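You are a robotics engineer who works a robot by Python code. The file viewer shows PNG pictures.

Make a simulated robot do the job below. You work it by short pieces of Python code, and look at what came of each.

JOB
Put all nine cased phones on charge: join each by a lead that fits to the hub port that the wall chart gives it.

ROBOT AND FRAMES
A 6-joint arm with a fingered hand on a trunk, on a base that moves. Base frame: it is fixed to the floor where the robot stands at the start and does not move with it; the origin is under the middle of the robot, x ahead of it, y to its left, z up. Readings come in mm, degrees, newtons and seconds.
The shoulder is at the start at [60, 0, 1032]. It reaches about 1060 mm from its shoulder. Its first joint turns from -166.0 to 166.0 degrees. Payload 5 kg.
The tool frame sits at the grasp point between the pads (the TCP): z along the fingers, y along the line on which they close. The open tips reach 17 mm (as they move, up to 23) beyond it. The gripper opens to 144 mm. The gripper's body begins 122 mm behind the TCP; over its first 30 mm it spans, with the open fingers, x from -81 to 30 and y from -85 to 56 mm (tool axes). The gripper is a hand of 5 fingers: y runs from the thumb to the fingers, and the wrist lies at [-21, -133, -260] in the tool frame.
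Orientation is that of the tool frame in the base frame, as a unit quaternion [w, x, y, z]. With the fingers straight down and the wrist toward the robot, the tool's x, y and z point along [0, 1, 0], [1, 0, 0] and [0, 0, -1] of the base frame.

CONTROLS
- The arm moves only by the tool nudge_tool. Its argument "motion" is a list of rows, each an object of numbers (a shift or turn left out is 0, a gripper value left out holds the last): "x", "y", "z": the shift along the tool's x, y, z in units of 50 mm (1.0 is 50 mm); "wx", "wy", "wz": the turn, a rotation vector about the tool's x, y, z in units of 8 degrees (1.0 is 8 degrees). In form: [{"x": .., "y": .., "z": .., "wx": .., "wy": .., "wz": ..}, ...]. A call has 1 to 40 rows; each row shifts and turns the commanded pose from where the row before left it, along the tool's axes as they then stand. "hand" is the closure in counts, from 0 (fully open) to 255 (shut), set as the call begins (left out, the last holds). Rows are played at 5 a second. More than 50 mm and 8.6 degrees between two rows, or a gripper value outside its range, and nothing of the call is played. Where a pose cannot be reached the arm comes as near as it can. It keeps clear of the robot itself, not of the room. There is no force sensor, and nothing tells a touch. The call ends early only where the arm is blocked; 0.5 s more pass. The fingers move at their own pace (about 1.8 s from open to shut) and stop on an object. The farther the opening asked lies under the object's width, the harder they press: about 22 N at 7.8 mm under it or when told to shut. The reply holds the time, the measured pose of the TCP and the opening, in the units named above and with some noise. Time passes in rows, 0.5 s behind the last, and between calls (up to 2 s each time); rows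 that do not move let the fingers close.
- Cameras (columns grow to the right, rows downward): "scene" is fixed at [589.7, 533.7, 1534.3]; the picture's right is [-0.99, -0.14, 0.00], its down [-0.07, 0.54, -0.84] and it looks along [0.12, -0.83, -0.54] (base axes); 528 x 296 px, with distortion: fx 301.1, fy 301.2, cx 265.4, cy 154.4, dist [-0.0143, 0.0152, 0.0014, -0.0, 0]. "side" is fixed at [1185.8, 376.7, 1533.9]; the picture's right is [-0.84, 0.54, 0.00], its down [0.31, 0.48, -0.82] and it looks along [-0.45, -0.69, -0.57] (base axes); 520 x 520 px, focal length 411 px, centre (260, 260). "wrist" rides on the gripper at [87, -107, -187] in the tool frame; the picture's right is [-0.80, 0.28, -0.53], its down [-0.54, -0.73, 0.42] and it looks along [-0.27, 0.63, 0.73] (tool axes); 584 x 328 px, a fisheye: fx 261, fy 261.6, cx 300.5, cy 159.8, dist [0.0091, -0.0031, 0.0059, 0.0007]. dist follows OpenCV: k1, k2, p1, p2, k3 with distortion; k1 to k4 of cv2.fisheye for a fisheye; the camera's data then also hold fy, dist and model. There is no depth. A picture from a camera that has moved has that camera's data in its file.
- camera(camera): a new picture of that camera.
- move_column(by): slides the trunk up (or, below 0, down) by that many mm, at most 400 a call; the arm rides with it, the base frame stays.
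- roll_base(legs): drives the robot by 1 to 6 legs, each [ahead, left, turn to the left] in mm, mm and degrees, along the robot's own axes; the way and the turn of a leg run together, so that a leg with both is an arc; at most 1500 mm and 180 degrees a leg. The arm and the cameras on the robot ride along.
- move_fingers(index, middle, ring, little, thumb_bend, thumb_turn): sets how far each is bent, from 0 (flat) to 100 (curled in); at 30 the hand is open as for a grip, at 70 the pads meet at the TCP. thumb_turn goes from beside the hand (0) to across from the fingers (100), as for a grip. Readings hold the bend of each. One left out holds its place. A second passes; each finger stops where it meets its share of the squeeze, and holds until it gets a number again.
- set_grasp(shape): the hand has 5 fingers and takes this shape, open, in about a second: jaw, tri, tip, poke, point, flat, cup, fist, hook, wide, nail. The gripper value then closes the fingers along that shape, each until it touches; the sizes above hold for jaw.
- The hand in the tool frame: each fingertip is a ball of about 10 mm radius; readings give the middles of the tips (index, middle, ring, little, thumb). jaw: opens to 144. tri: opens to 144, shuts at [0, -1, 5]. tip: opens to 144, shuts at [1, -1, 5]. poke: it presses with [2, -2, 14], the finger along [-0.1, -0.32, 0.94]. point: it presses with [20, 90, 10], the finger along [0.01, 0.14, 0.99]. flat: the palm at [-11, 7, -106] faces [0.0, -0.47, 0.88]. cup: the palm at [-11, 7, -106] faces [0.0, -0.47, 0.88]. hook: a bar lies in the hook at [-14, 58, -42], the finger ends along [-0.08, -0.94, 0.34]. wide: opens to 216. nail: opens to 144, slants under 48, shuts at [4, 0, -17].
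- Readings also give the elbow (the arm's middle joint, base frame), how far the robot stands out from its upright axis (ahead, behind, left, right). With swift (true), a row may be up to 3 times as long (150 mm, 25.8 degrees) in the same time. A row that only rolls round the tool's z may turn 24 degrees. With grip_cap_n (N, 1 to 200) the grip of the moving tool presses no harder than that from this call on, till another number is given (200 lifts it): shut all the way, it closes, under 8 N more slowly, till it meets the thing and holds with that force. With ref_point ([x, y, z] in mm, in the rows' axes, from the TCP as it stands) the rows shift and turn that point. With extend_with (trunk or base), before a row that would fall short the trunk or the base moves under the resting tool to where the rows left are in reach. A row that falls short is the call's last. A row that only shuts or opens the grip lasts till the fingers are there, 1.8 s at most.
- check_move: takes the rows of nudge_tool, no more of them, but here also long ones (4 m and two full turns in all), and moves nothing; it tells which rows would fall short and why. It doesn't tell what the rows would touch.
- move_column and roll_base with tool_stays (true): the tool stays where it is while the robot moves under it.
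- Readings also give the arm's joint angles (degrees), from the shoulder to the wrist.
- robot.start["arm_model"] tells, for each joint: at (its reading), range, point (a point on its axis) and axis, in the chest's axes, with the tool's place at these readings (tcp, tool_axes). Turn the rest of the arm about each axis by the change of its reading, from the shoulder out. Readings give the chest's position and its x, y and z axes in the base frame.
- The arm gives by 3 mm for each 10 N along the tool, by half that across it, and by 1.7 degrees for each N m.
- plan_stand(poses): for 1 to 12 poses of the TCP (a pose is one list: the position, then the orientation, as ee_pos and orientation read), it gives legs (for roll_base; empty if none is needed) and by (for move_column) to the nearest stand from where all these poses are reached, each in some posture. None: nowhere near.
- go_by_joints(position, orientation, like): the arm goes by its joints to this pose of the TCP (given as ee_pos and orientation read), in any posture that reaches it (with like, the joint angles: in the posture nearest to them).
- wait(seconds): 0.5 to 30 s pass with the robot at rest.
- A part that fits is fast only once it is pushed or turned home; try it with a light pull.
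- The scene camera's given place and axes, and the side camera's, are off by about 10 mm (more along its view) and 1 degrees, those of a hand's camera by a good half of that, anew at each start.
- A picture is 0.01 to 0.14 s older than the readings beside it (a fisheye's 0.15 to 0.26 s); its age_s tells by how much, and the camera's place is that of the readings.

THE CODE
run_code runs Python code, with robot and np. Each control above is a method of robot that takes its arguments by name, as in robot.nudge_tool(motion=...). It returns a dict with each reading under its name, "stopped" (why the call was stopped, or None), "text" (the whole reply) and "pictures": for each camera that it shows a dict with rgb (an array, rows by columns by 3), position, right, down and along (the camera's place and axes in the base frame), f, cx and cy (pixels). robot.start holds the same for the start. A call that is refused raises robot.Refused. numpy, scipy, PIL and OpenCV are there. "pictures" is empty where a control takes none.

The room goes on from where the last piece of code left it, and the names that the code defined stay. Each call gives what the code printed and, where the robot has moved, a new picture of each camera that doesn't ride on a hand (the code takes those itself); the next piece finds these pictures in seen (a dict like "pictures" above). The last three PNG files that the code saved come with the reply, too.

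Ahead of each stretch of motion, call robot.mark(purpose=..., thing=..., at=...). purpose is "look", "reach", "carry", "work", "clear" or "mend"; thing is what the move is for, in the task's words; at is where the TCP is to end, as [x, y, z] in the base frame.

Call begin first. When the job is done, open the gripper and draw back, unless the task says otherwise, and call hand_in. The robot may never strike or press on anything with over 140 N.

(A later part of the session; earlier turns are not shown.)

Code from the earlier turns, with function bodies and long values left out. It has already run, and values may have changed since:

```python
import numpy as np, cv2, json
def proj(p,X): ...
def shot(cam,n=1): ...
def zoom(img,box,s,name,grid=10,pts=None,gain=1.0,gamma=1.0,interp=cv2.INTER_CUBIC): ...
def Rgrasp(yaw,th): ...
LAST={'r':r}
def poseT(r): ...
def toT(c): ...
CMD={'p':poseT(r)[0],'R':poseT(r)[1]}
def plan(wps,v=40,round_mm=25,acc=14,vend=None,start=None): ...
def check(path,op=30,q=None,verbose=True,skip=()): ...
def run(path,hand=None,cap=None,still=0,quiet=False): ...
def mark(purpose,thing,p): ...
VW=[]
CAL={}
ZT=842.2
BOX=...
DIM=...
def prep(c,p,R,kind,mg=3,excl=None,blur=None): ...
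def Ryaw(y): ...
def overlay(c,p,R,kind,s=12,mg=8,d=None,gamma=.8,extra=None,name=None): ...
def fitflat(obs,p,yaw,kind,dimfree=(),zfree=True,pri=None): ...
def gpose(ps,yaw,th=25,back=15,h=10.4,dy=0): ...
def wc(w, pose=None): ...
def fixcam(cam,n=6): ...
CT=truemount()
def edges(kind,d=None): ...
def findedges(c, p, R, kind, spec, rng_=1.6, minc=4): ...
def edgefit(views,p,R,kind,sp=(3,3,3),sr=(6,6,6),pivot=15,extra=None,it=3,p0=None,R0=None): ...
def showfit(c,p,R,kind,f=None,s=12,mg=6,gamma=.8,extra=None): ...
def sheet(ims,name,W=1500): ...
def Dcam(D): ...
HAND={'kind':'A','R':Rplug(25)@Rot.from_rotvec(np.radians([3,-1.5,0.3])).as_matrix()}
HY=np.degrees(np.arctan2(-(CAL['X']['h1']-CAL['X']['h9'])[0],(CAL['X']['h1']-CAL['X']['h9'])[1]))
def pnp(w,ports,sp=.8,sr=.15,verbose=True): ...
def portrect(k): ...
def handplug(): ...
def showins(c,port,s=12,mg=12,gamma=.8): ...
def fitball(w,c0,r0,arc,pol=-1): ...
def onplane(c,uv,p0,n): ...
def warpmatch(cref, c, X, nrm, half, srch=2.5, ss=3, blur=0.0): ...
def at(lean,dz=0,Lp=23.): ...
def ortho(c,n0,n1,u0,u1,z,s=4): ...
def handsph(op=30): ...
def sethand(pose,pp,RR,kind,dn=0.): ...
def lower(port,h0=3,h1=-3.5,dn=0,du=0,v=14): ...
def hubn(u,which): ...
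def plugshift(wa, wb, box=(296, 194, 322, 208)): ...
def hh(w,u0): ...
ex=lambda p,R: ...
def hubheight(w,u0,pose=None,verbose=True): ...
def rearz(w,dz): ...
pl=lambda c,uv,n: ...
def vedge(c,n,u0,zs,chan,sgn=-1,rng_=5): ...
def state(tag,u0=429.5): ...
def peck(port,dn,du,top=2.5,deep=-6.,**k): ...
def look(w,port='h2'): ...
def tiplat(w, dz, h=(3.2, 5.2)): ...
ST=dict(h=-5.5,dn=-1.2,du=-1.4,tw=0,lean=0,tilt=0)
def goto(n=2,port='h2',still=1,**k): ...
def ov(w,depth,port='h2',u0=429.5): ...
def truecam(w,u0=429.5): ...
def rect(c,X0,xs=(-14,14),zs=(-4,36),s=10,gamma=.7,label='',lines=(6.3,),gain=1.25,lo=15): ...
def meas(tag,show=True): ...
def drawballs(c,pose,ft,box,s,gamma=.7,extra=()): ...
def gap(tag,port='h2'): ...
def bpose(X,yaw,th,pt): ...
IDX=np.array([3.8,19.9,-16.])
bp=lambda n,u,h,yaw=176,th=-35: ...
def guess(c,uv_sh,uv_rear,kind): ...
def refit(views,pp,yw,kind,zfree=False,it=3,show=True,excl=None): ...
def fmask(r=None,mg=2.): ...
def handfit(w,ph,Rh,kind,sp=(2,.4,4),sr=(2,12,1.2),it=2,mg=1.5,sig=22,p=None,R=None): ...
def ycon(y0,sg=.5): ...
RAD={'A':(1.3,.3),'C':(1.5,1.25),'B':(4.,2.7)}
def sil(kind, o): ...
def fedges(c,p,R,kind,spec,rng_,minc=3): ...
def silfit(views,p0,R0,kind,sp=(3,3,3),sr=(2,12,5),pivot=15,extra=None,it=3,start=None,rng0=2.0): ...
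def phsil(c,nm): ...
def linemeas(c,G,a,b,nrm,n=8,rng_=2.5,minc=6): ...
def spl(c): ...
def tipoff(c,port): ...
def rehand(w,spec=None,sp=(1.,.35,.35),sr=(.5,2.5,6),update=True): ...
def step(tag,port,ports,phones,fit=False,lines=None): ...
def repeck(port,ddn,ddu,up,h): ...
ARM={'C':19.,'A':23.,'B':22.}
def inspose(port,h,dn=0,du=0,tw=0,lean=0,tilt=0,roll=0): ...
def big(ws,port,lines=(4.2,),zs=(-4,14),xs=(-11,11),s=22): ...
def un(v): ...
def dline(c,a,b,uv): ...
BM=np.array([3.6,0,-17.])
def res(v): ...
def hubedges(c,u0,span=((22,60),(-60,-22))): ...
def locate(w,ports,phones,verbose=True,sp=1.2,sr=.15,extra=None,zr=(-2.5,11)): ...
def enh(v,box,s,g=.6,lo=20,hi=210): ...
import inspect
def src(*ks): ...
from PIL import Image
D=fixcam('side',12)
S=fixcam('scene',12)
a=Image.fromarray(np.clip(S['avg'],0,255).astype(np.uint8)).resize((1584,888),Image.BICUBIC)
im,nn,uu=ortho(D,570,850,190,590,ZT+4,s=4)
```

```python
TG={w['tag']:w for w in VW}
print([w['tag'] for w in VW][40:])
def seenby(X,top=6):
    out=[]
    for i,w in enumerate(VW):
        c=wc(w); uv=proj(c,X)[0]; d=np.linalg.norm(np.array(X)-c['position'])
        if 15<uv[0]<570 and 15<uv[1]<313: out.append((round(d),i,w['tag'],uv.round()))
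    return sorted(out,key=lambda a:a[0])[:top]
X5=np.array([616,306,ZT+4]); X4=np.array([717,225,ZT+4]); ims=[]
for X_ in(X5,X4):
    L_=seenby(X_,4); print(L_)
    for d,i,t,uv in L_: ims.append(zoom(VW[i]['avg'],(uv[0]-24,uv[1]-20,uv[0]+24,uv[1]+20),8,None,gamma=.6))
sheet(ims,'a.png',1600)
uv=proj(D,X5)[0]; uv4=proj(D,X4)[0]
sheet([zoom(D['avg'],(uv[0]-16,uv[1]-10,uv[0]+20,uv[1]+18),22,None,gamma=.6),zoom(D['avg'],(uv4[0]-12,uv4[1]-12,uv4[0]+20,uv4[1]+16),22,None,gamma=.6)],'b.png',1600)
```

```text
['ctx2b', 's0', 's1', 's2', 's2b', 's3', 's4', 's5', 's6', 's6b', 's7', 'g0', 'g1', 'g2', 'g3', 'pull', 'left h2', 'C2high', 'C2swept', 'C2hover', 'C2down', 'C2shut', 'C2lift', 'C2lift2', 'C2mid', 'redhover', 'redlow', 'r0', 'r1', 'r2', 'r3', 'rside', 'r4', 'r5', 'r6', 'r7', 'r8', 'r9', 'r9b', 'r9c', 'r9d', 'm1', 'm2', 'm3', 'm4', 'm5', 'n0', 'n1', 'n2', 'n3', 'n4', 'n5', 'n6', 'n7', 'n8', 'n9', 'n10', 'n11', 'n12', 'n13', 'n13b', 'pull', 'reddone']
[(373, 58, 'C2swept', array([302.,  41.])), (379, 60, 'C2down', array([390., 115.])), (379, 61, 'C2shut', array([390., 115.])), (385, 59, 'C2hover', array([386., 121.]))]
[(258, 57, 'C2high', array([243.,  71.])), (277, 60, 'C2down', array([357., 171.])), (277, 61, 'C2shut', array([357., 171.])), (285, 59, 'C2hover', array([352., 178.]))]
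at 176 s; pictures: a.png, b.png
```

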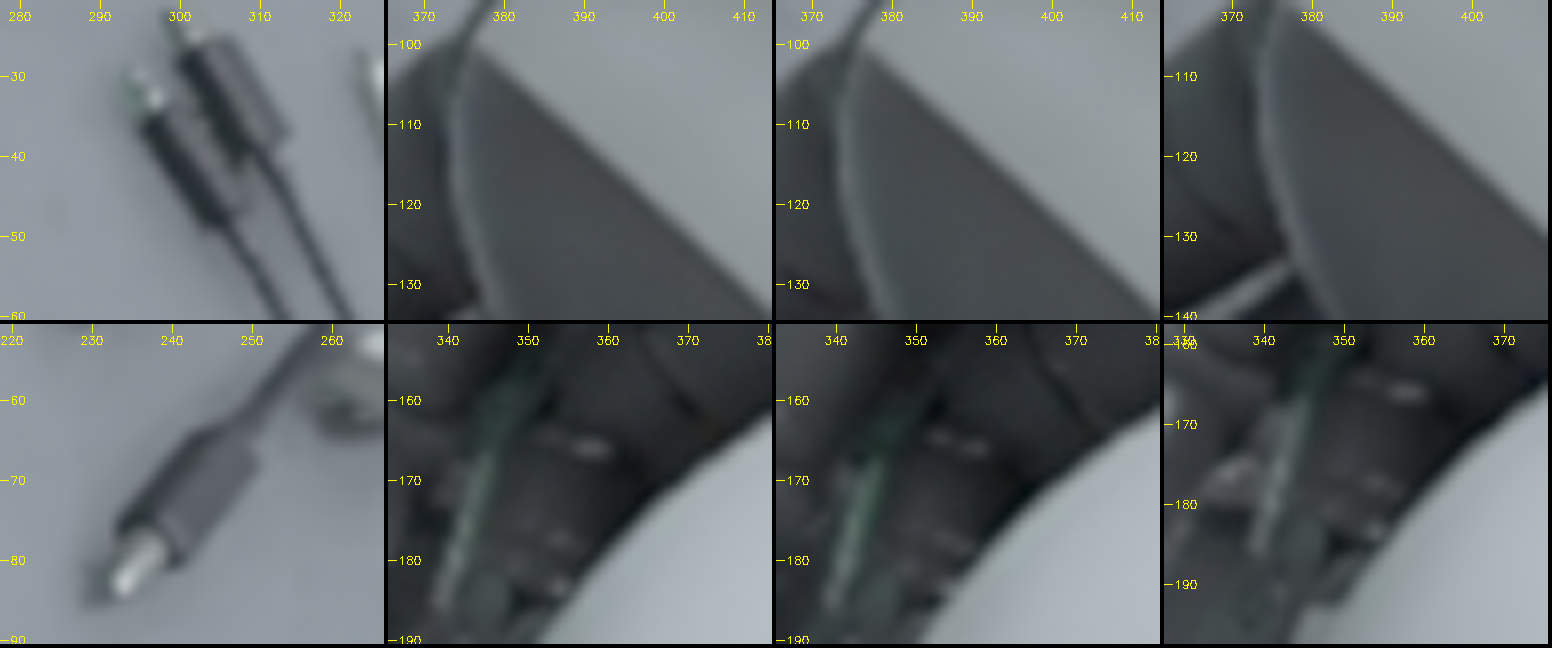

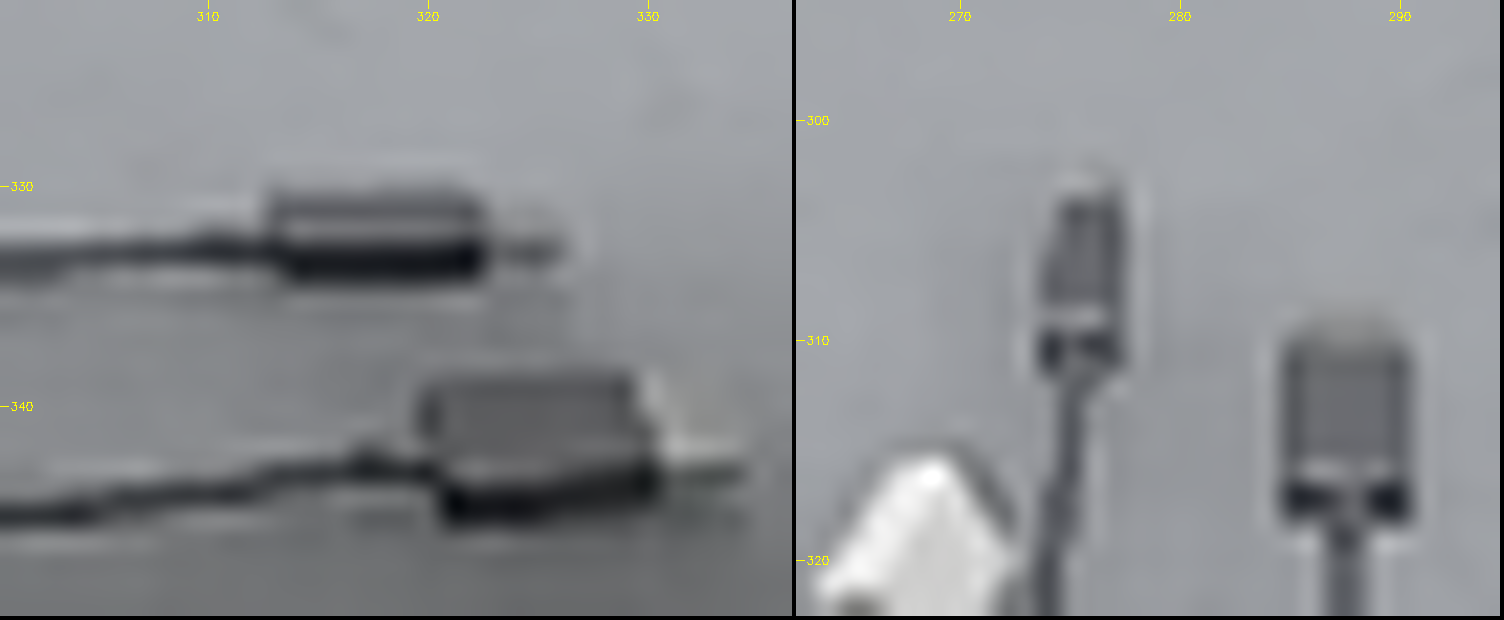

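```python
DIM['B']=dict(L=23.2,W=9.5,H=9.0,l=9.5,w=5.5,h=5.5,rl=8.,rd=4.5); RAD['B']=(1.5,2.7)
c1=wc(TG['C2high']); c2=wc(TG['C2swept'])
pp,yw=guess(c1,[237,78],[247,65],'B'); print(pp,yw)
for k in range(3):
    obs=[prep(c1,pp,Ryaw(yw),'B')]
    pp,yw,d_,rms=fitflat(obs,pp,yw,'B',dimfree=('L','W','H','l') if k else (),zfree=False); print(pp,yw,d_,rms)
o1=overlay(c1,pp,Ryaw(yw),'B',s=14,d=d_,gamma=.6)
p5,y5=guess(D,[322.7,332.8],[313,332.8],'B'); print(p5,y5)
for k in range(3):
    p5,y5,d5,rms=fitflat([prep(D,p5,Ryaw(y5),'B')],p5,y5,'B',dimfree=('L','W','H','l') if k else (),zfree=False); print(p5,y5,d5,rms)
o2=overlay(D,p5,Ryaw(y5),'B',s=20,d=d5,gamma=.6)
pa,ya=guess(D,[330,342],[320.3,342.5],'A')
for k in range(3): pa,ya,_,rms=fitflat([prep(D,pa,Ryaw(ya),'A')],pa,ya,'A',zfree=False)
print(pa,ya,rms); o3=overlay(D,pa,Ryaw(ya),'A',s=20,gamma=.6)
sheet([o1,o2,o3],'a.png',1500)
```

```text
[715.63 211.67 846.7 ] -91.23435548891115
[716.21 210.06 846.7 ] -92.9515161866976 {'L': 23.2, 'W': 9.5, 'H': 9.0, 'l': 9.5, 'w': 5.5, 'h': 5.5, 'rl': 8.0, 'rd': 4.5} 10.09531139627867
[715.82 210.9  846.7 ] -92.13985317869731 {'L': np.float64(23.156462733627492), 'W': np.float64(7.57766321234195), 'H': np.float64(6.859698426017081), 'l': np.float64(10.79842934709496), 'w': 5.5, 'h': 5.5, 'rl': 8.0, 'rd': 4.5} 5.394305517075038
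[715.84 210.91 846.7 ] -91.98894279701119 {'L': np.float64(23.243244870610084), 'W': np.float64(7.5403966000883225), 'H': np.float64(6.828334445552057), 'l': np.float64(10.747480942126767), 'w': 5.5, 'h': 5.5, 'rl': 8.0, 'rd': 4.5} 5.663497060737702
[603.86 306.72 846.7 ] -176.44444755572198
[604.03 307.06 846.7 ] -176.6419994914517 {'L': 23.2, 'W': 9.5, 'H': 9.0, 'l': 9.5, 'w': 5.5, 'h': 5.5, 'rl': 8.0, 'rd': 4.5} 12.666537803666229
[604.2  307.07 846.7 ] -176.35710177229038 {'L': np.float64(23.164168155658214), 'W': np.float64(7.637272322526735), 'H': np.float64(10.17508431367126), 'l': np.float64(7.8388540442251955), 'w': 5.5, 'h': 5.5, 'rl': 8.0, 'rd': 4.5} 11.820942524421227
[604.2  307.07 846.7 ] -176.32060019359346 {'L': np.float64(23.154498362856398), 'W': np.float64(7.625227831230766), 'H': np.float64(10.168966075754543), 'l': np.float64(7.852330588390628), 'w': 5.5, 'h': 5.5, 'rl': 8.0, 'rd': 4.5} 11.870218204489747
[588.93 333.41 846.1 ] -171.28594514986364 7.372376453847839
at 176 s; pictures: a.png
```

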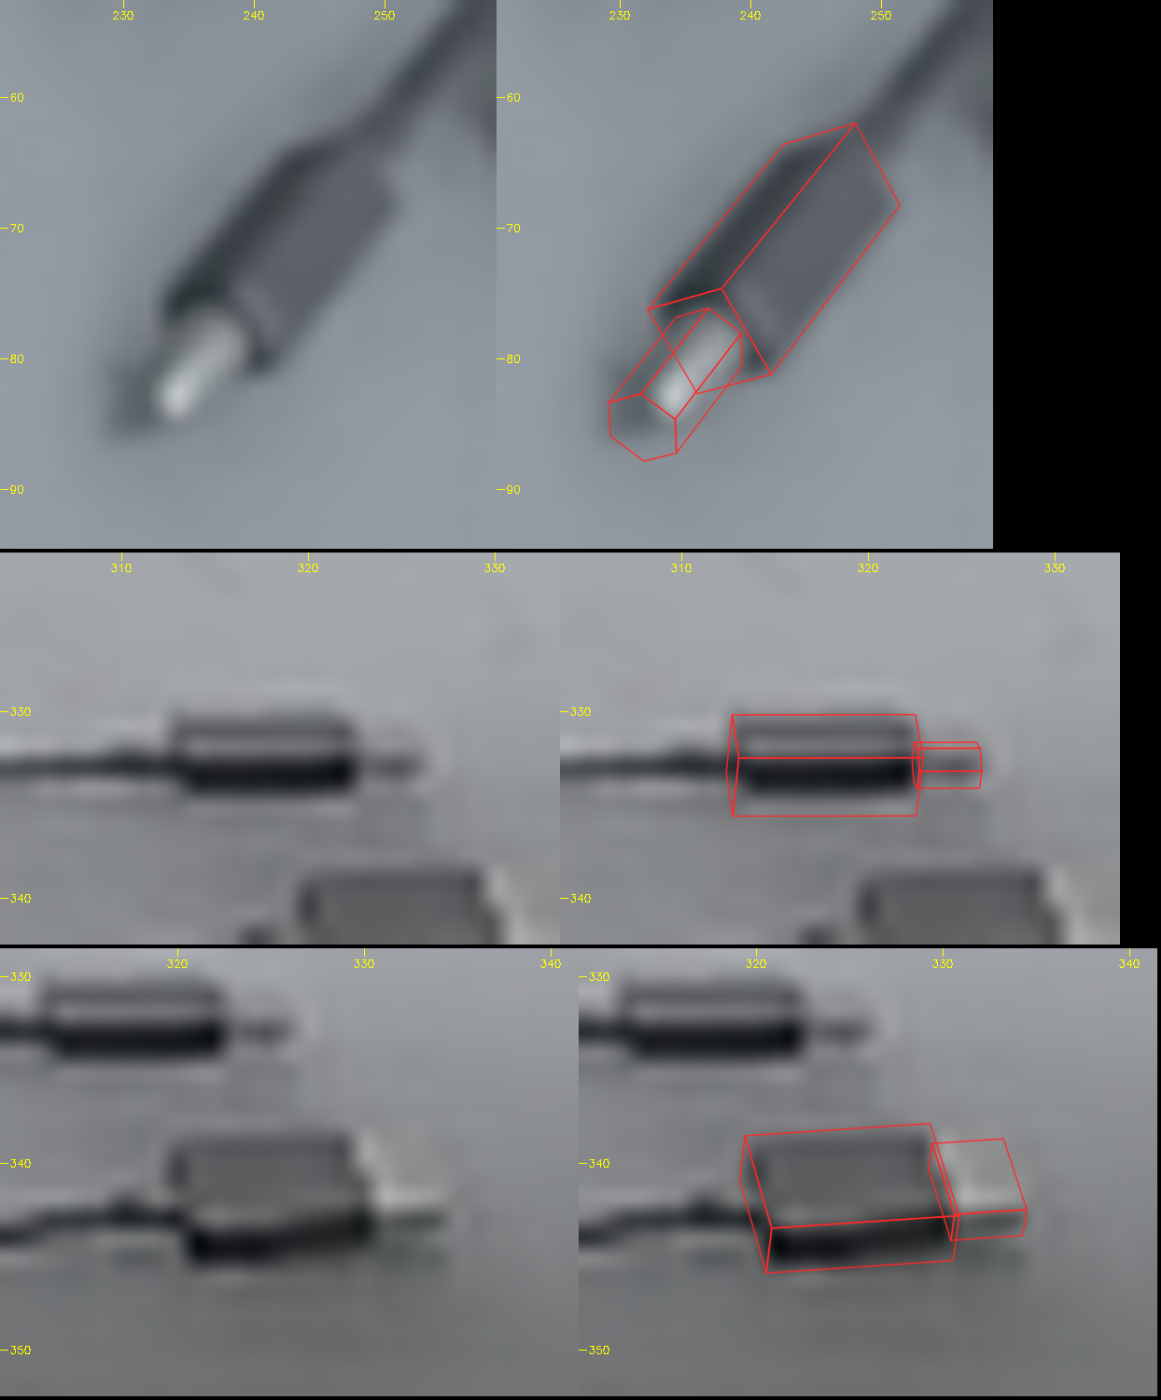

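```python
DIM['B'].update(W=7.6,H=7.5,l=9.5,w=4.5,h=4.5)
ims=[]
for t in ['C2hover','C2down','C2shut','C2lift','C2lift2','A2downN','A2shutN','A2lift']:
    w=TG[t]; r=w['r']; p,R=poseT(r); ft=np.array(r['fingertips'])
    print(t,r['t'],'w',r['gripper_width'],ft[0],ft[4],'ball h',(p+R@ft[0])[2]-ZT,(p+R@ft[4])[2]-ZT,'err',(p-w['cmd'][0]).round(1))
    uv=proj(CT,np.array([5,0,-10.]))[0]
    ims.append(zoom(w['avg'],(uv[0]-32,uv[1]-28,uv[0]+32,uv[1]+36),6.5,None,gamma=.6))
sheet(ims,'a.png',1700)
```

```text
C2hover 118.0 w 22.9 [  4.1  22.4 -16.3] [  3.1 -24.6 -17.7] ball h 21.07760447910414 22.022175564886993 err [ 0.3  1.7 -2.6]
C2down 118.8 w 23.2 [  4.1  22.4 -16.3] [  3.  -22.4 -18.4] ball h 7.703974484052537 9.258071894934346 err [ 0.6  0.8 -2.3]
C2shut 120.1 w 7.7 [  5.3  12.3 -16.6] [  2.3 -16.  -17.7] ball h 8.033555057942522 8.259980909270894 err [ 0.7  1.  -2.5]
C2lift 121.2 w 4.7 [  3.9  11.4 -15.3] [  3.1 -15.2 -17.6] ball h 28.616321972948754 30.570035159759755 err [ 0.   0.2 -2.3]
C2lift2 122.6 w 3.9 [  3.9  11.4 -15.3] [  3.1 -15.2 -17.6] ball h 75.11219392149621 77.0539887617407 err [-0.  -0.6 -0.8]
A2downN 33.4 w 28.9 [  2.3  25.3 -16.2] [  2.6 -25.9 -17.8] ball h 9.631281792575805 11.19905410518345 err [1.7 0.6 1.3]
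A2shutN 35.1 w 9.3 [  5.   12.7 -15.6] [  2.8 -19.5 -17.2] ball h 10.541660811127258 11.043040316139013 err [1.6 0.7 1.6]
A2lift 36.7 w 8.0 [  3.8  12.3 -14.6] [  2.7 -17.6 -17.8] ball h 44.916645675187965 47.36862711725246 err [-0.   0.3  1.4]
at 176 s; pictures: a.png
```

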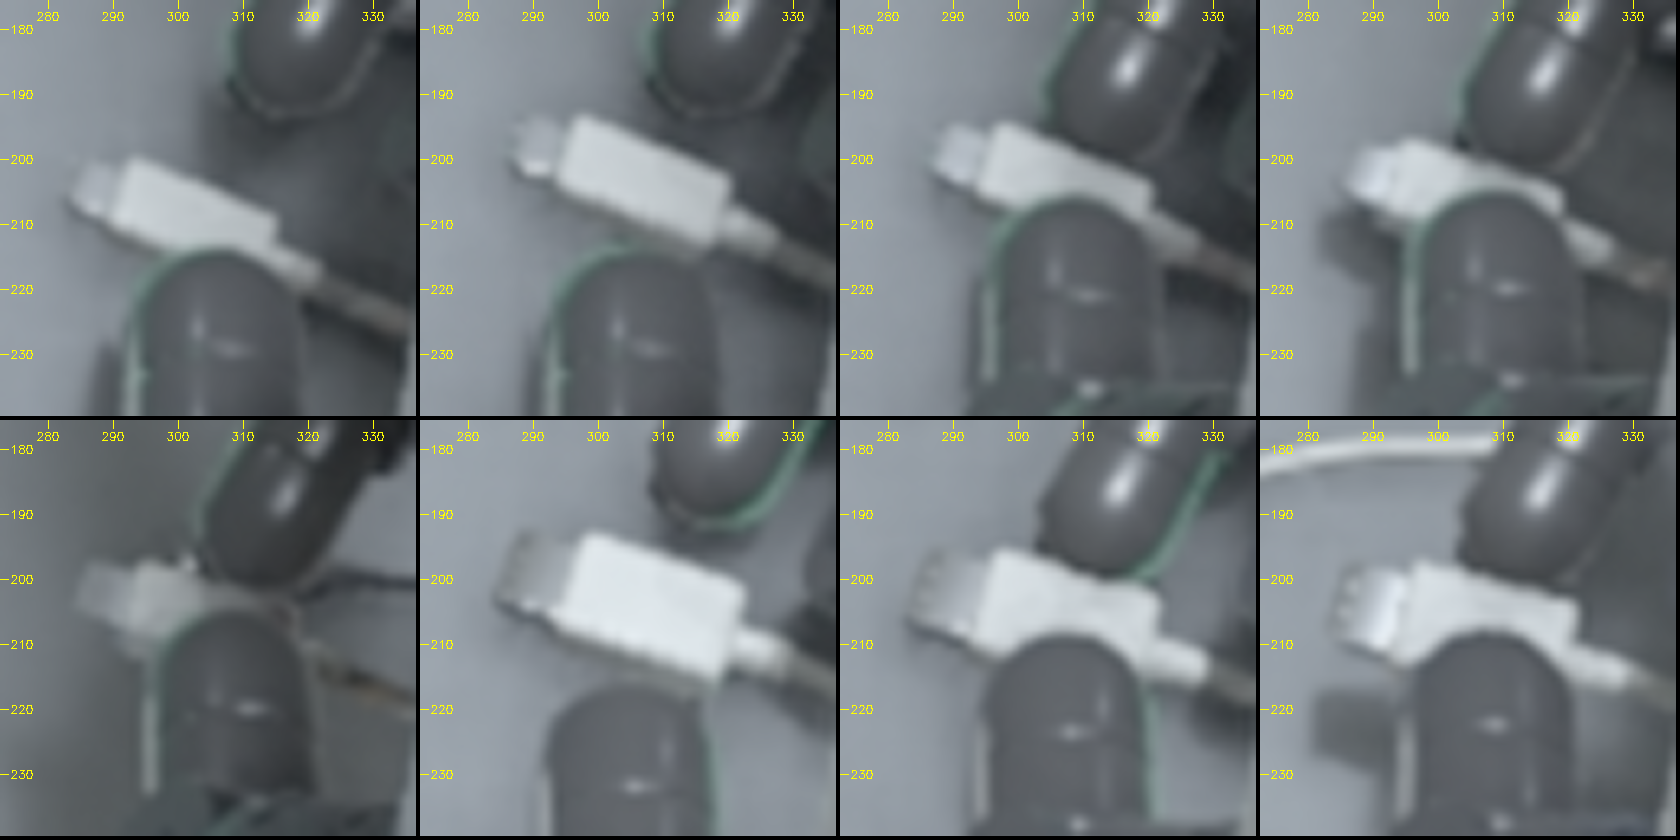

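```python
PL5=(np.array([604.2,307.0,ZT+3.75]),-176.4)
g=gpose(PL5[0],PL5[1],20,17.5,27,dy=-1.)
v1=(np.array([880,462,1085.]),Rgrasp(183,-58)); v2=(np.array([690,345,985.]),Rgrasp(183.5,5)); v3=(g[0]+[6,2,45],g[1])
path=plan([v1,v2,v3,g],v=42,vend=6)
e,wst,qs=check(path,18)
print(g[0])
```

```text
rows 17 ikerr 0.0 qend [  38.   22.  112. -117.  -87.   98.] qmin [  21.    2.  103. -118.  -93.   -1.] qmax [ 38.  22. 112. -69. -29. 105.] dq [ 2.  6.  4. 14.  8. 19.]
  clear {'table': (14.7, 0, 16), 'front': (69.1, 14, 0), 'back': (63.6, 11, 0)}
[618.93 306.92 852.13]
at 176 s; pictures: none, as the robot has not moved
```

```python
mark('reach','round plug of a black lead (for the yellow phone)',gpose(PL5[0],PL5[1],20,17.5,10)[0])
run(path,hand=218,still=1)
def wshot(n=6,tag=''):
    w=toT(shot('wrist',n)); w['r']=LAST['r']; w['tag']=tag; w['cmd']=(CMD['p'].copy(),CMD['R'].copy()); VW.append(w); TG[tag]=w; return w
w=wshot(12,'B5hover'); c=wc(w)
pp,yw=refit([c],PL5[0],PL5[1],'B',excl=fmask())
Image.fromarray(enh(w,(0,0,584,328),3,g=.7)).save('b.png')
print('plug in tool',c['pose'][1].T@(pp-Ryaw(yw)[:,0]*17.5-c['pose'][0]), 'cam-cmd',c['pose'][0]-CMD['p'])
```

```text
t 179.4 at [619.72 308.51 852.1 ] err [ 0.8   1.59 -0.03] rot [ 0.07  0.15 -0.4 ] w 20.5 tips [4.4, 21.1, -15.3] [2.8, -22.2, -17.8] q [  38.   22.  112. -117.  -87.   98.] cz 1031.3
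fit [606.21 305.53 845.95] -169.2 rms 7.8
plug in tool [-4.95  0.25  4.36] cam-cmd [ 1.34  1.43 -0.38]
at 179 s; pictures: scene, side, a.png, b.png
```

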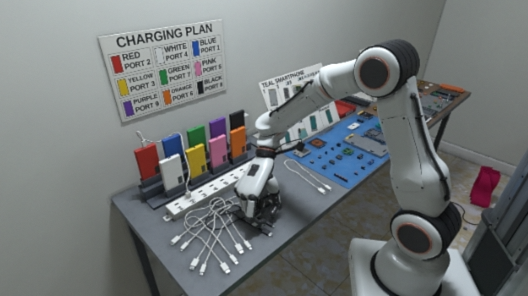

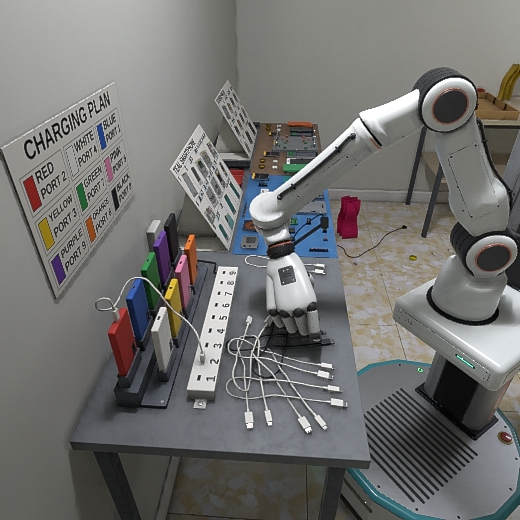

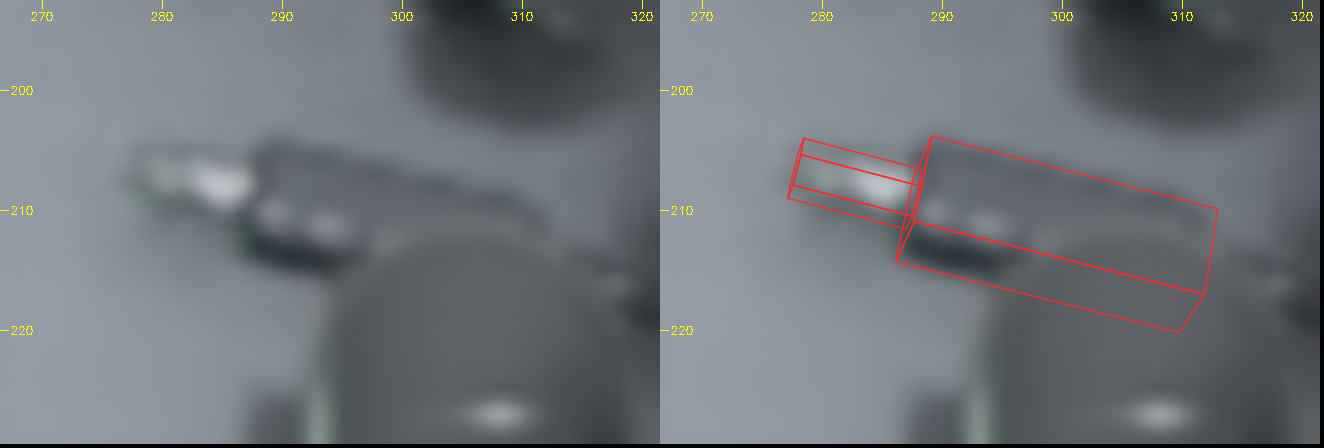

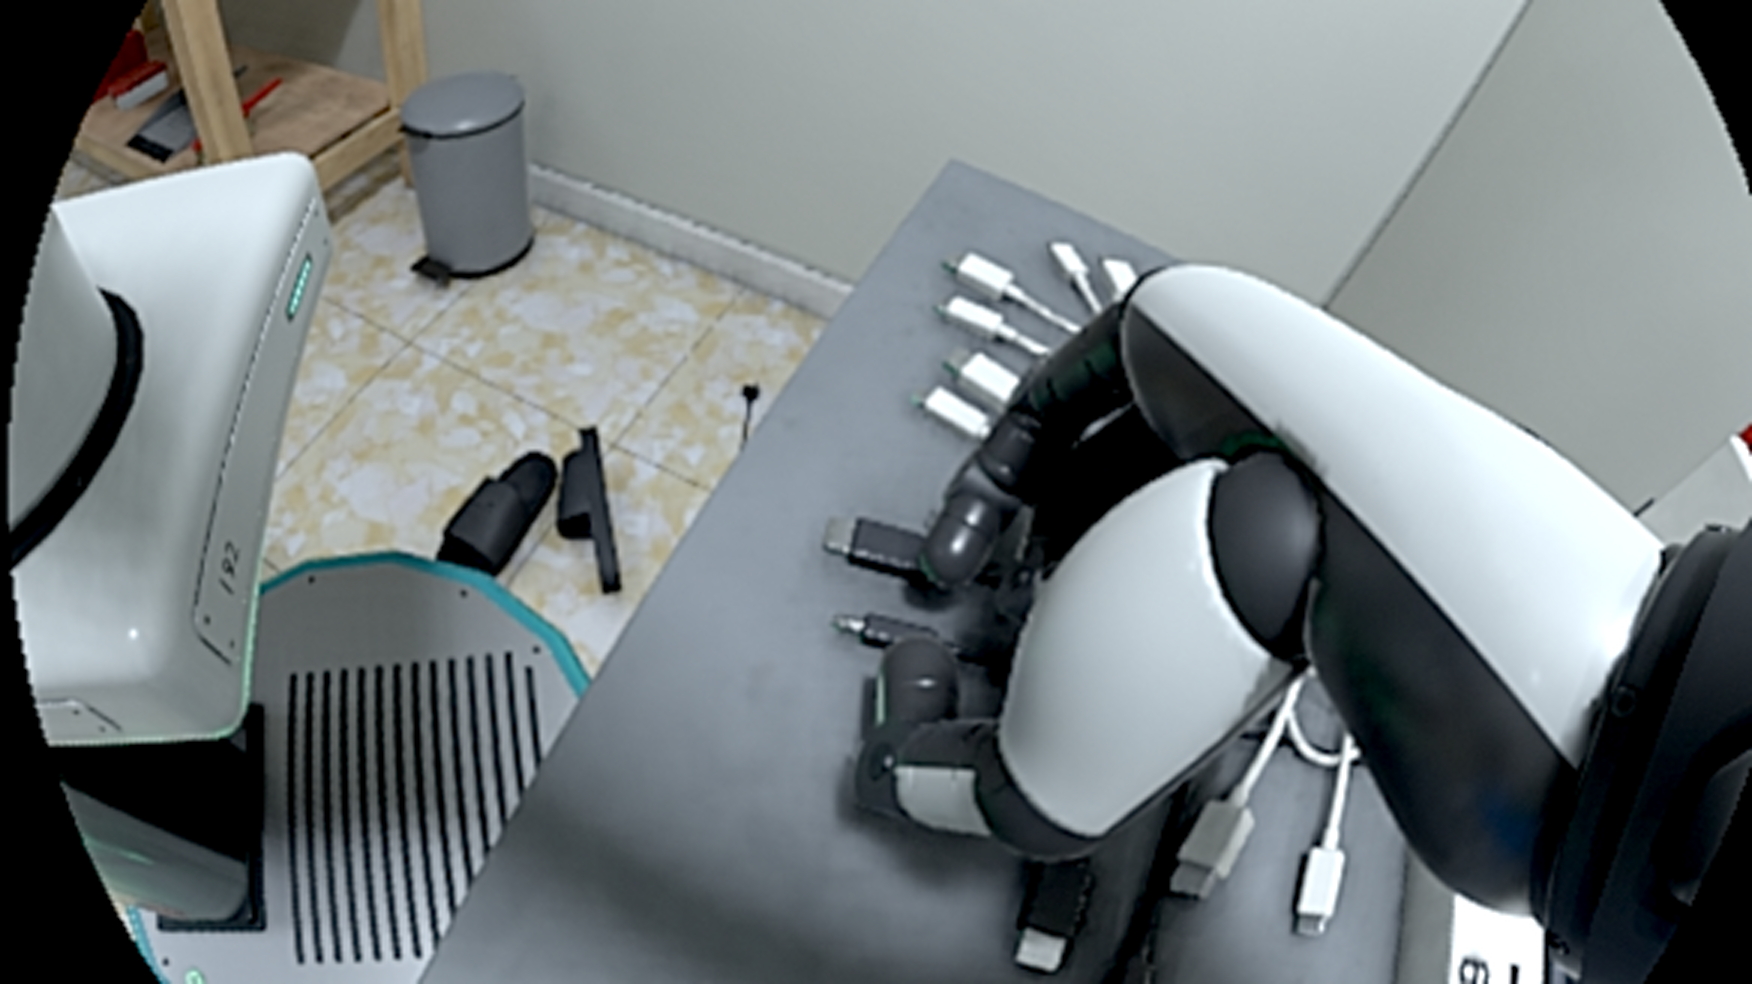

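```python
pa5,ya5=refit([c],np.array([590.5,332,ZT+3.9]),-171,'A',excl=fmask())
err=c['pose'][0]-CMD['p']; err[2]=0
ps=pp-err; yb=-170.5
wps=[gpose(ps,yb,20,24.5,17,dy=-1.3),gpose(ps,yb,20,23,10.5,dy=-1.3),gpose(ps,yb,20,17.5,9.2,dy=-1.)]
for p_,R_ in wps:
    b=p_+err+R_@[4.2,17.1,-15.5]; q=Ryaw(ya5).T@(b-pa5); dd=np.linalg.norm(np.maximum(0,np.abs(q-[-11.65,0,0])-[11.65,7.8,3.9])); print(b,q,dd)
```

```text
fit [590.83 333.44 846.1 ] -166.7 rms 8.3
[626.33 324.91 858.13] [-32.57  16.49  12.03] 15.090349736454574
[624.86 324.67 851.63] [-31.08  16.39   5.53] 11.70430440268008
[619.38 324.05 850.33] [-25.61  15.73   4.23] 8.261786330591663
at 179 s; pictures: a.png
```

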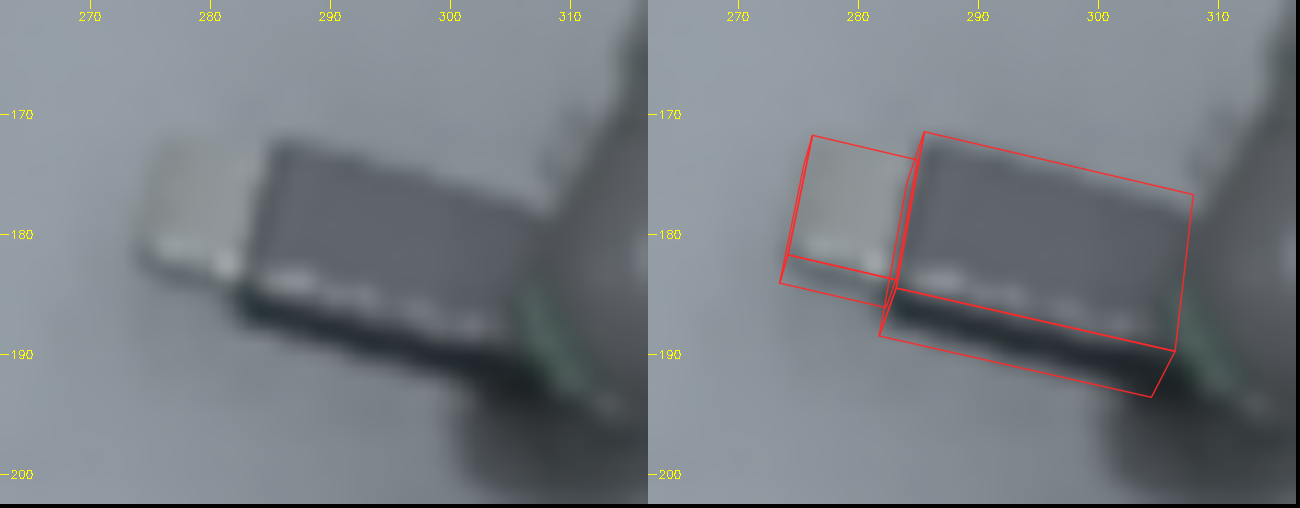

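```python
yb=-172.5
wps=[gpose(ps,yb,20,23.5,17,dy=-1.2),gpose(ps,yb,20,22,10.5,dy=-1.2),gpose(ps,yb,20,17.5,9.0,dy=-.8)]
run(plan(wps,v=6,round_mm=3,acc=6,vend=3),hand=225,still=1)
w1=wshot(8,'B5down')
run([],hand=255,cap=5,still=4)
w2=wshot(8,'B5shut')
def hz(w,s=8,g=.6): return zoom(w['avg'],(272,168,336,236),s,None,gamma=g)
sheet([hz(w1),hz(w2)],'a.png',1700)
```

```text
t 181.3 at [622.05 305.63 833.8 ] err [ 2.51  0.41 -0.33] rot [ 0.3   0.16 -0.22] w 17.5 tips [4.2, 19.1, -15.7] [2.9, -18.4, -18.6] q [  37.   25.  110. -118.  -87.   95.] cz 1031.3
t 182.9 at [621.71 305.75 833.7 ] err [ 2.16  0.53 -0.43] rot [ 0.26  0.27 -0.22] w 4.8 tips [5.1, 12.5, -16.0] [2.9, -14.5, -17.9] q [  37.   25.  111. -118.  -87.   95.] cz 1031.3
at 184 s; pictures: scene, side, a.png
```

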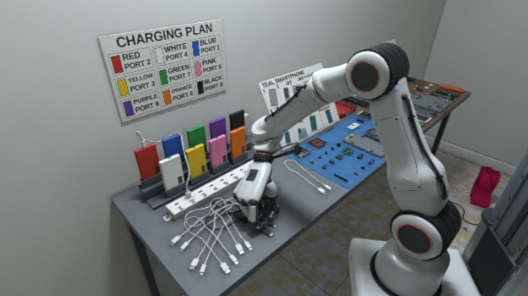

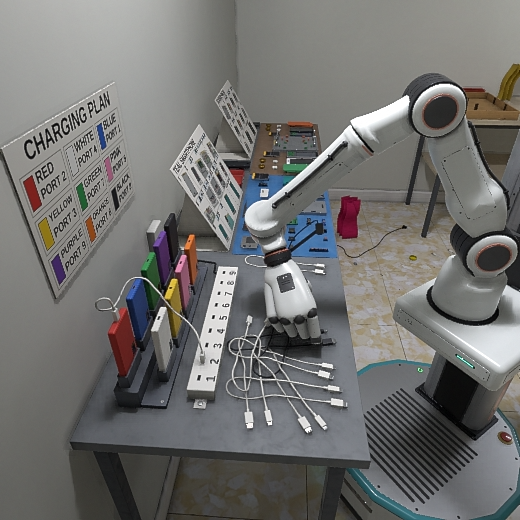

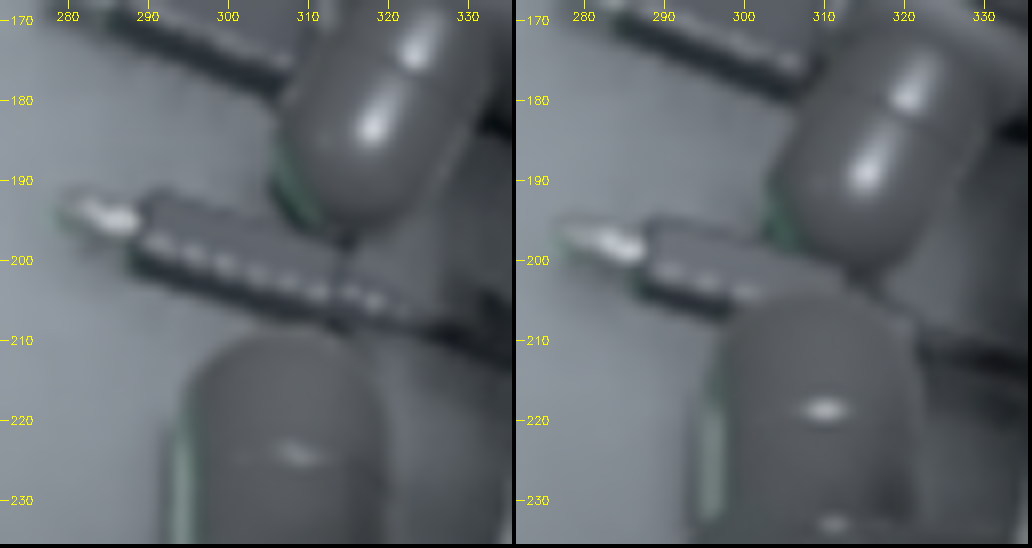

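```python
w3=wshot(12,'B5shut2'); c=wc(w3)
p_,y_=refit([c],pp+[-1,-1,0],-172,'B',excl=fmask())
P_,R_=c['pose']; ft=np.array(LAST['r']['fingertips'])
for f in (ft[0],ft[4]): print('ball in plug frame',Ryaw(y_).T@(P_+R_@f-p_))
c1=wc(w1); p1_,y1_=refit([c1],pp,-172,'B',excl=fmask(w1['r']),show=False); print(c1['pose'][0]-w1['cmd'][0], c['pose'][0]-w3['cmd'][0])
```

```text
fit [603.65 303.93 845.95] -162.2 rms 11.2
ball in plug frame [-20.35  -8.67   4.84]
ball in plug frame [-18.09  18.38   5.7 ]
fit [603.75 304.5  845.95] -170.5 rms 9.0
[ 2.    0.71 -0.06] [ 1.67  0.81 -0.2 ]
at 184 s; pictures: a.png
```

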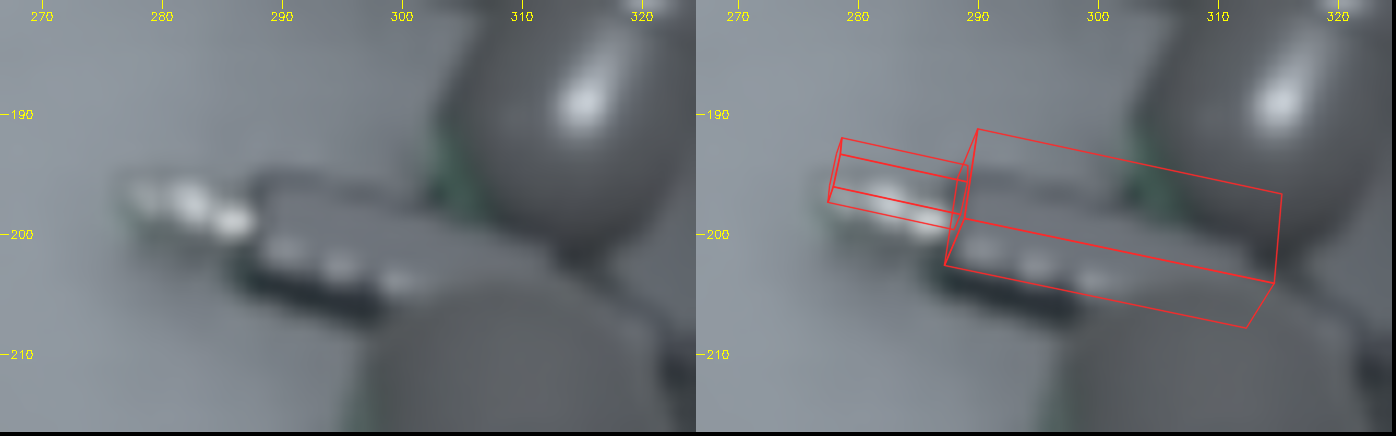

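```python
mark('carry','black lead, round end, to the yellow phone',CAL['X']['yellow']+[0,0,30])
p0,R0_=CMD['p'].copy(),CMD['R'].copy()
run([(p0+[0,0,z],R0_) for z in (5,12,20,28,36)],still=1)
w4=wshot(12,'B5lift'); sheet([hz(w3,10),hz(w4,10)],'a.png',1700)
```

```text
t 186.0 at [621.56 306.77 869.3 ] err [ 2.02  1.55 -0.83] rot [ 0.26  0.27 -0.22] w 4.7 tips [5.1, 12.5, -16.0] [2.6, -14.8, -17.5] q [  37.   21.  110. -117.  -91.  100.] cz 1031.3
at 186 s; pictures: scene, side, a.png
```

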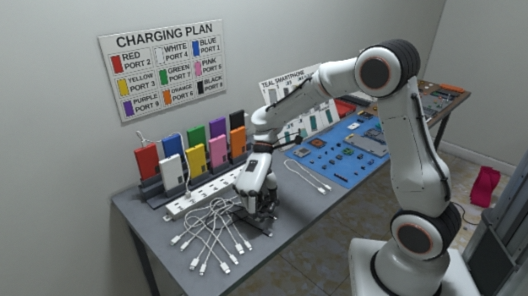

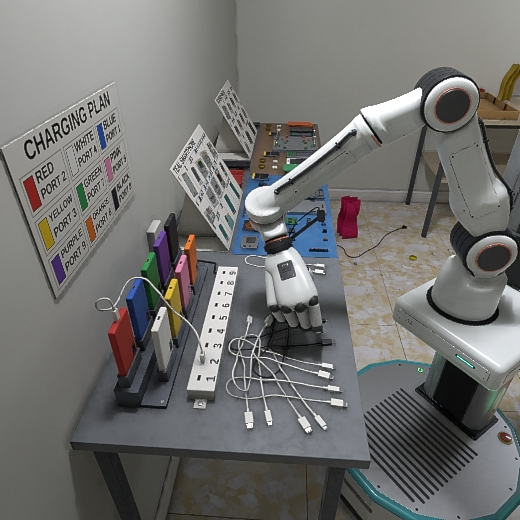

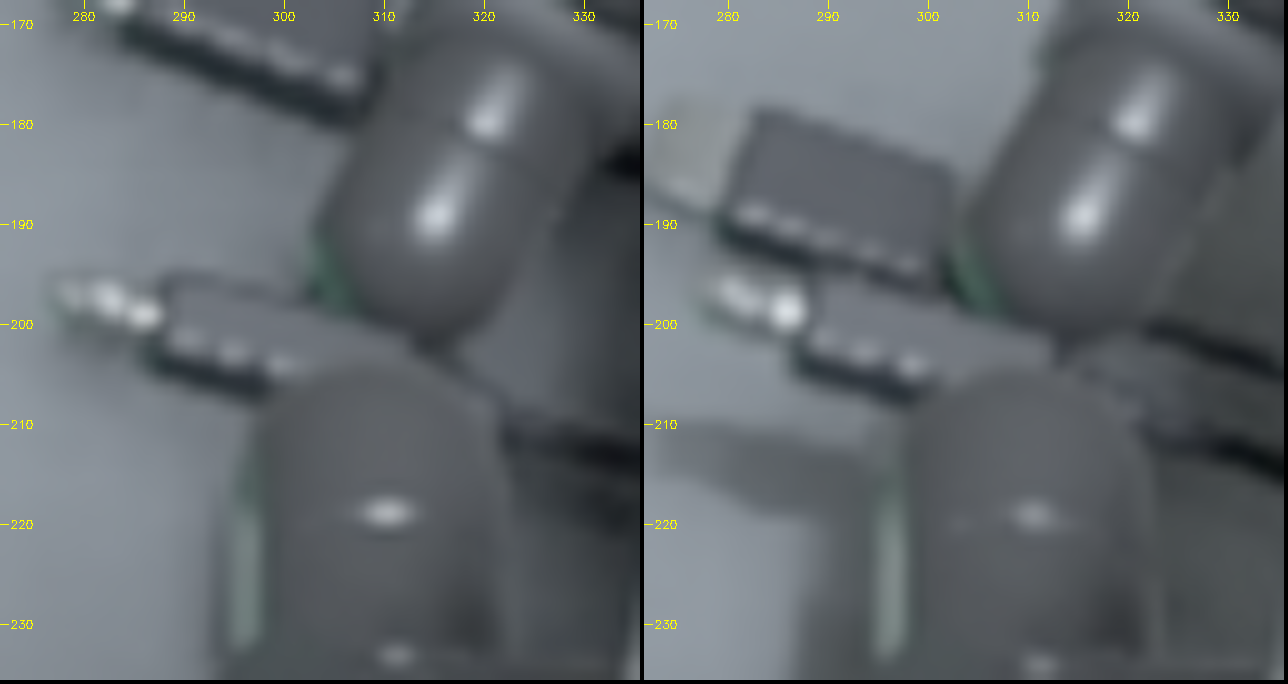

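```python
def views(box=(200,230,380,450),s=6,sb=(150,150,330,280),ss=6,n=6):
    global D,S
    D=fixcam('side',n); S=fixcam('scene',n)
    sheet([enh(D,box,s,g=.7,lo=10,hi=215)],'a.png',1700); sheet([enh(S,sb,ss,g=.7,lo=10,hi=215)],'b.png',1700)
p0=CMD['p'].copy()
path=plan([(p0+[15,-10,80],R0_),(np.array([675,270,ZT+240]),Rgrasp(187.5,10))],v=22,acc=10)
check(path,8); run(path); views()
```

```text
rows 12 ikerr 0.0 qend [  42.   10.   90. -105. -119.  120.] qmin [  37.   10.   90. -117. -119.  101.] qmax [  42.   20.  109. -105.  -93.  120.] dq [1. 1. 2. 1. 3. 3.]
  clear {'table': (41.9, 0, 0)}
t 189.1 at [ 677.05  270.   1079.  ] err [ 2.05 -0.   -3.2 ] rot [ 0.51  0.07 -0.33] w 4.4 tips [5.1, 12.5, -16.0] [4.0, -13.9, -18.3] q [  42.   11.   90. -105. -118.  120.] cz 1031.2
at 189 s; pictures: scene, side, a.png, b.png
```

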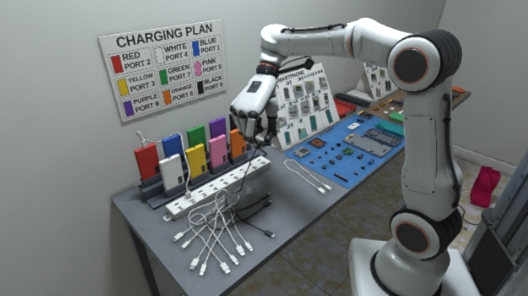

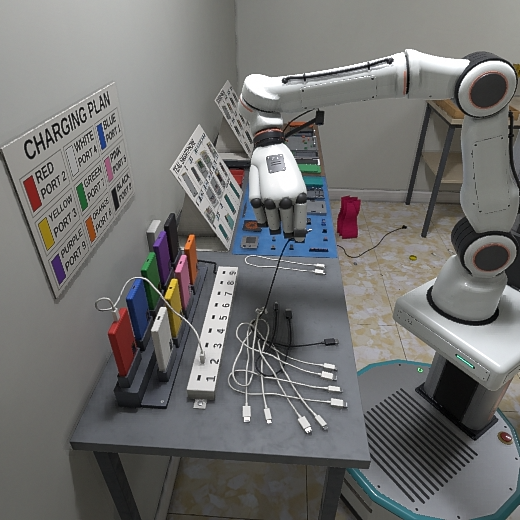

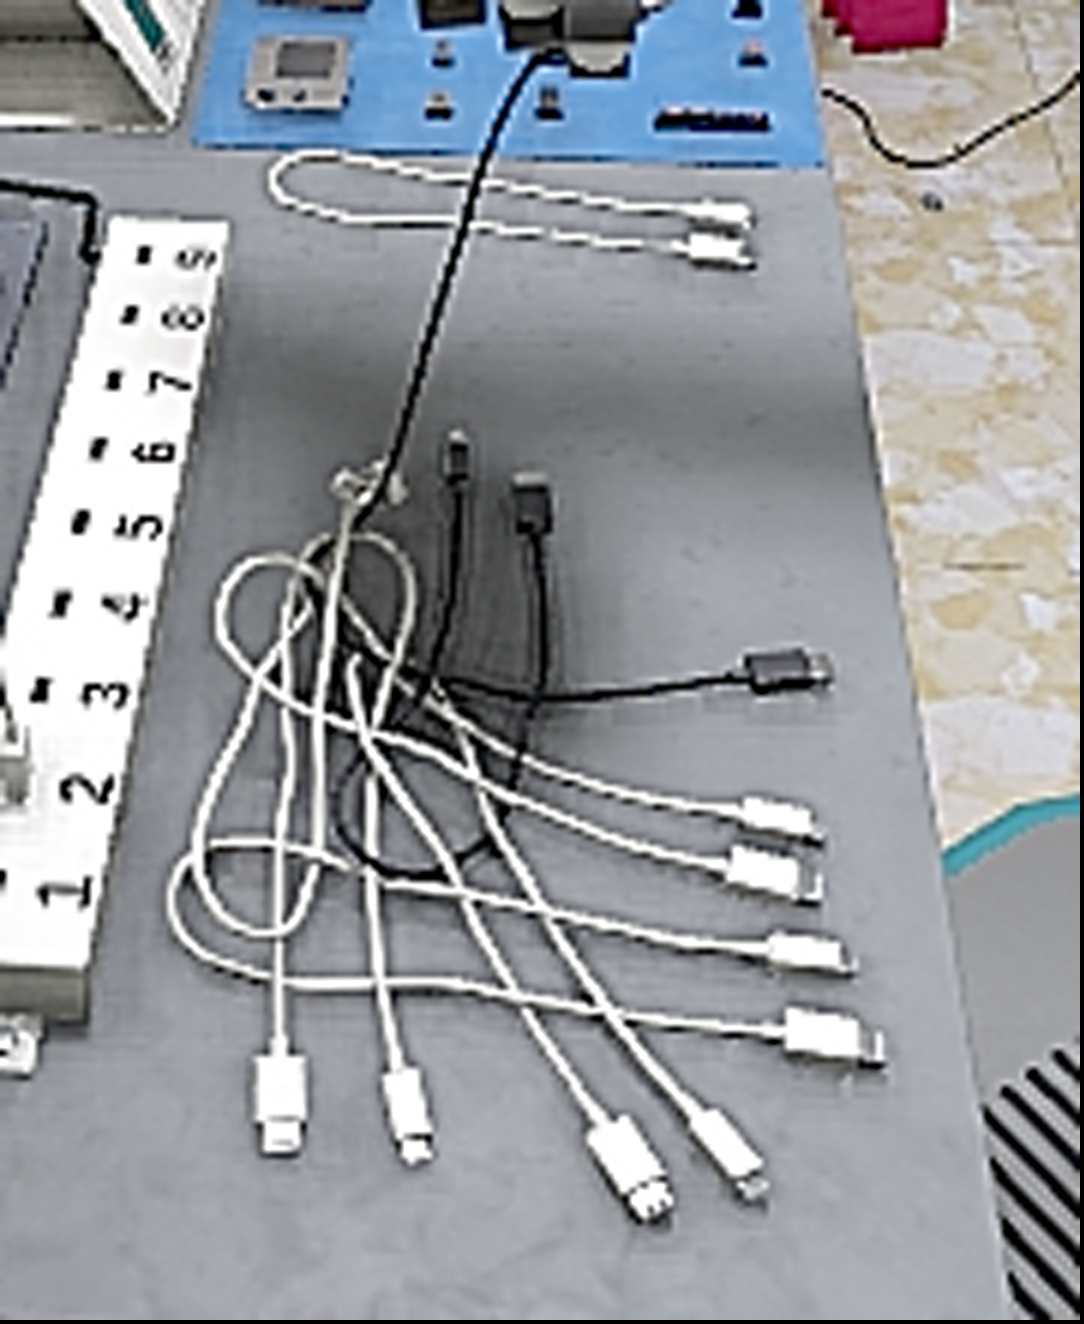

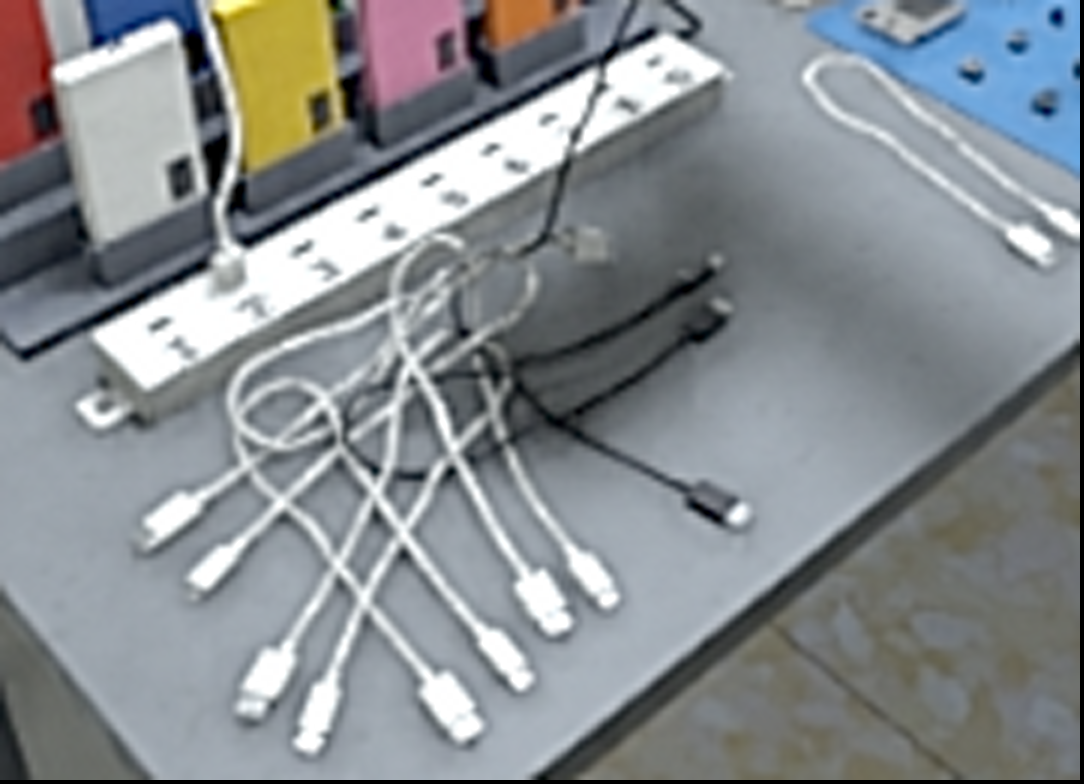

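```python
path=plan([(np.array([690,262,ZT+340]),Rgrasp(187.5,0))],v=16,acc=10)
check(path,8); run(path); views()
```

```text
rows 8 ikerr 0.0 qend [  44.    6.   80.  -99. -126.  125.] qmin [  42.    6.   80. -105. -126.  121.] qmax [  44.   10.   89.  -99. -119.  125.] dq [0. 1. 2. 1. 1. 1.]
  clear {}
t 191.6 at [ 692.14  262.27 1180.6 ] err [ 2.14  0.27 -1.6 ] rot [ 0.12  0.3  -0.27] w 3.8 tips [5.8, 10.9, -15.9] [4.0, -13.9, -18.3] q [  44.    7.   80.  -99. -126.  126.] cz 1031.2
at 193 s; pictures: scene, side, a.png, b.png
```

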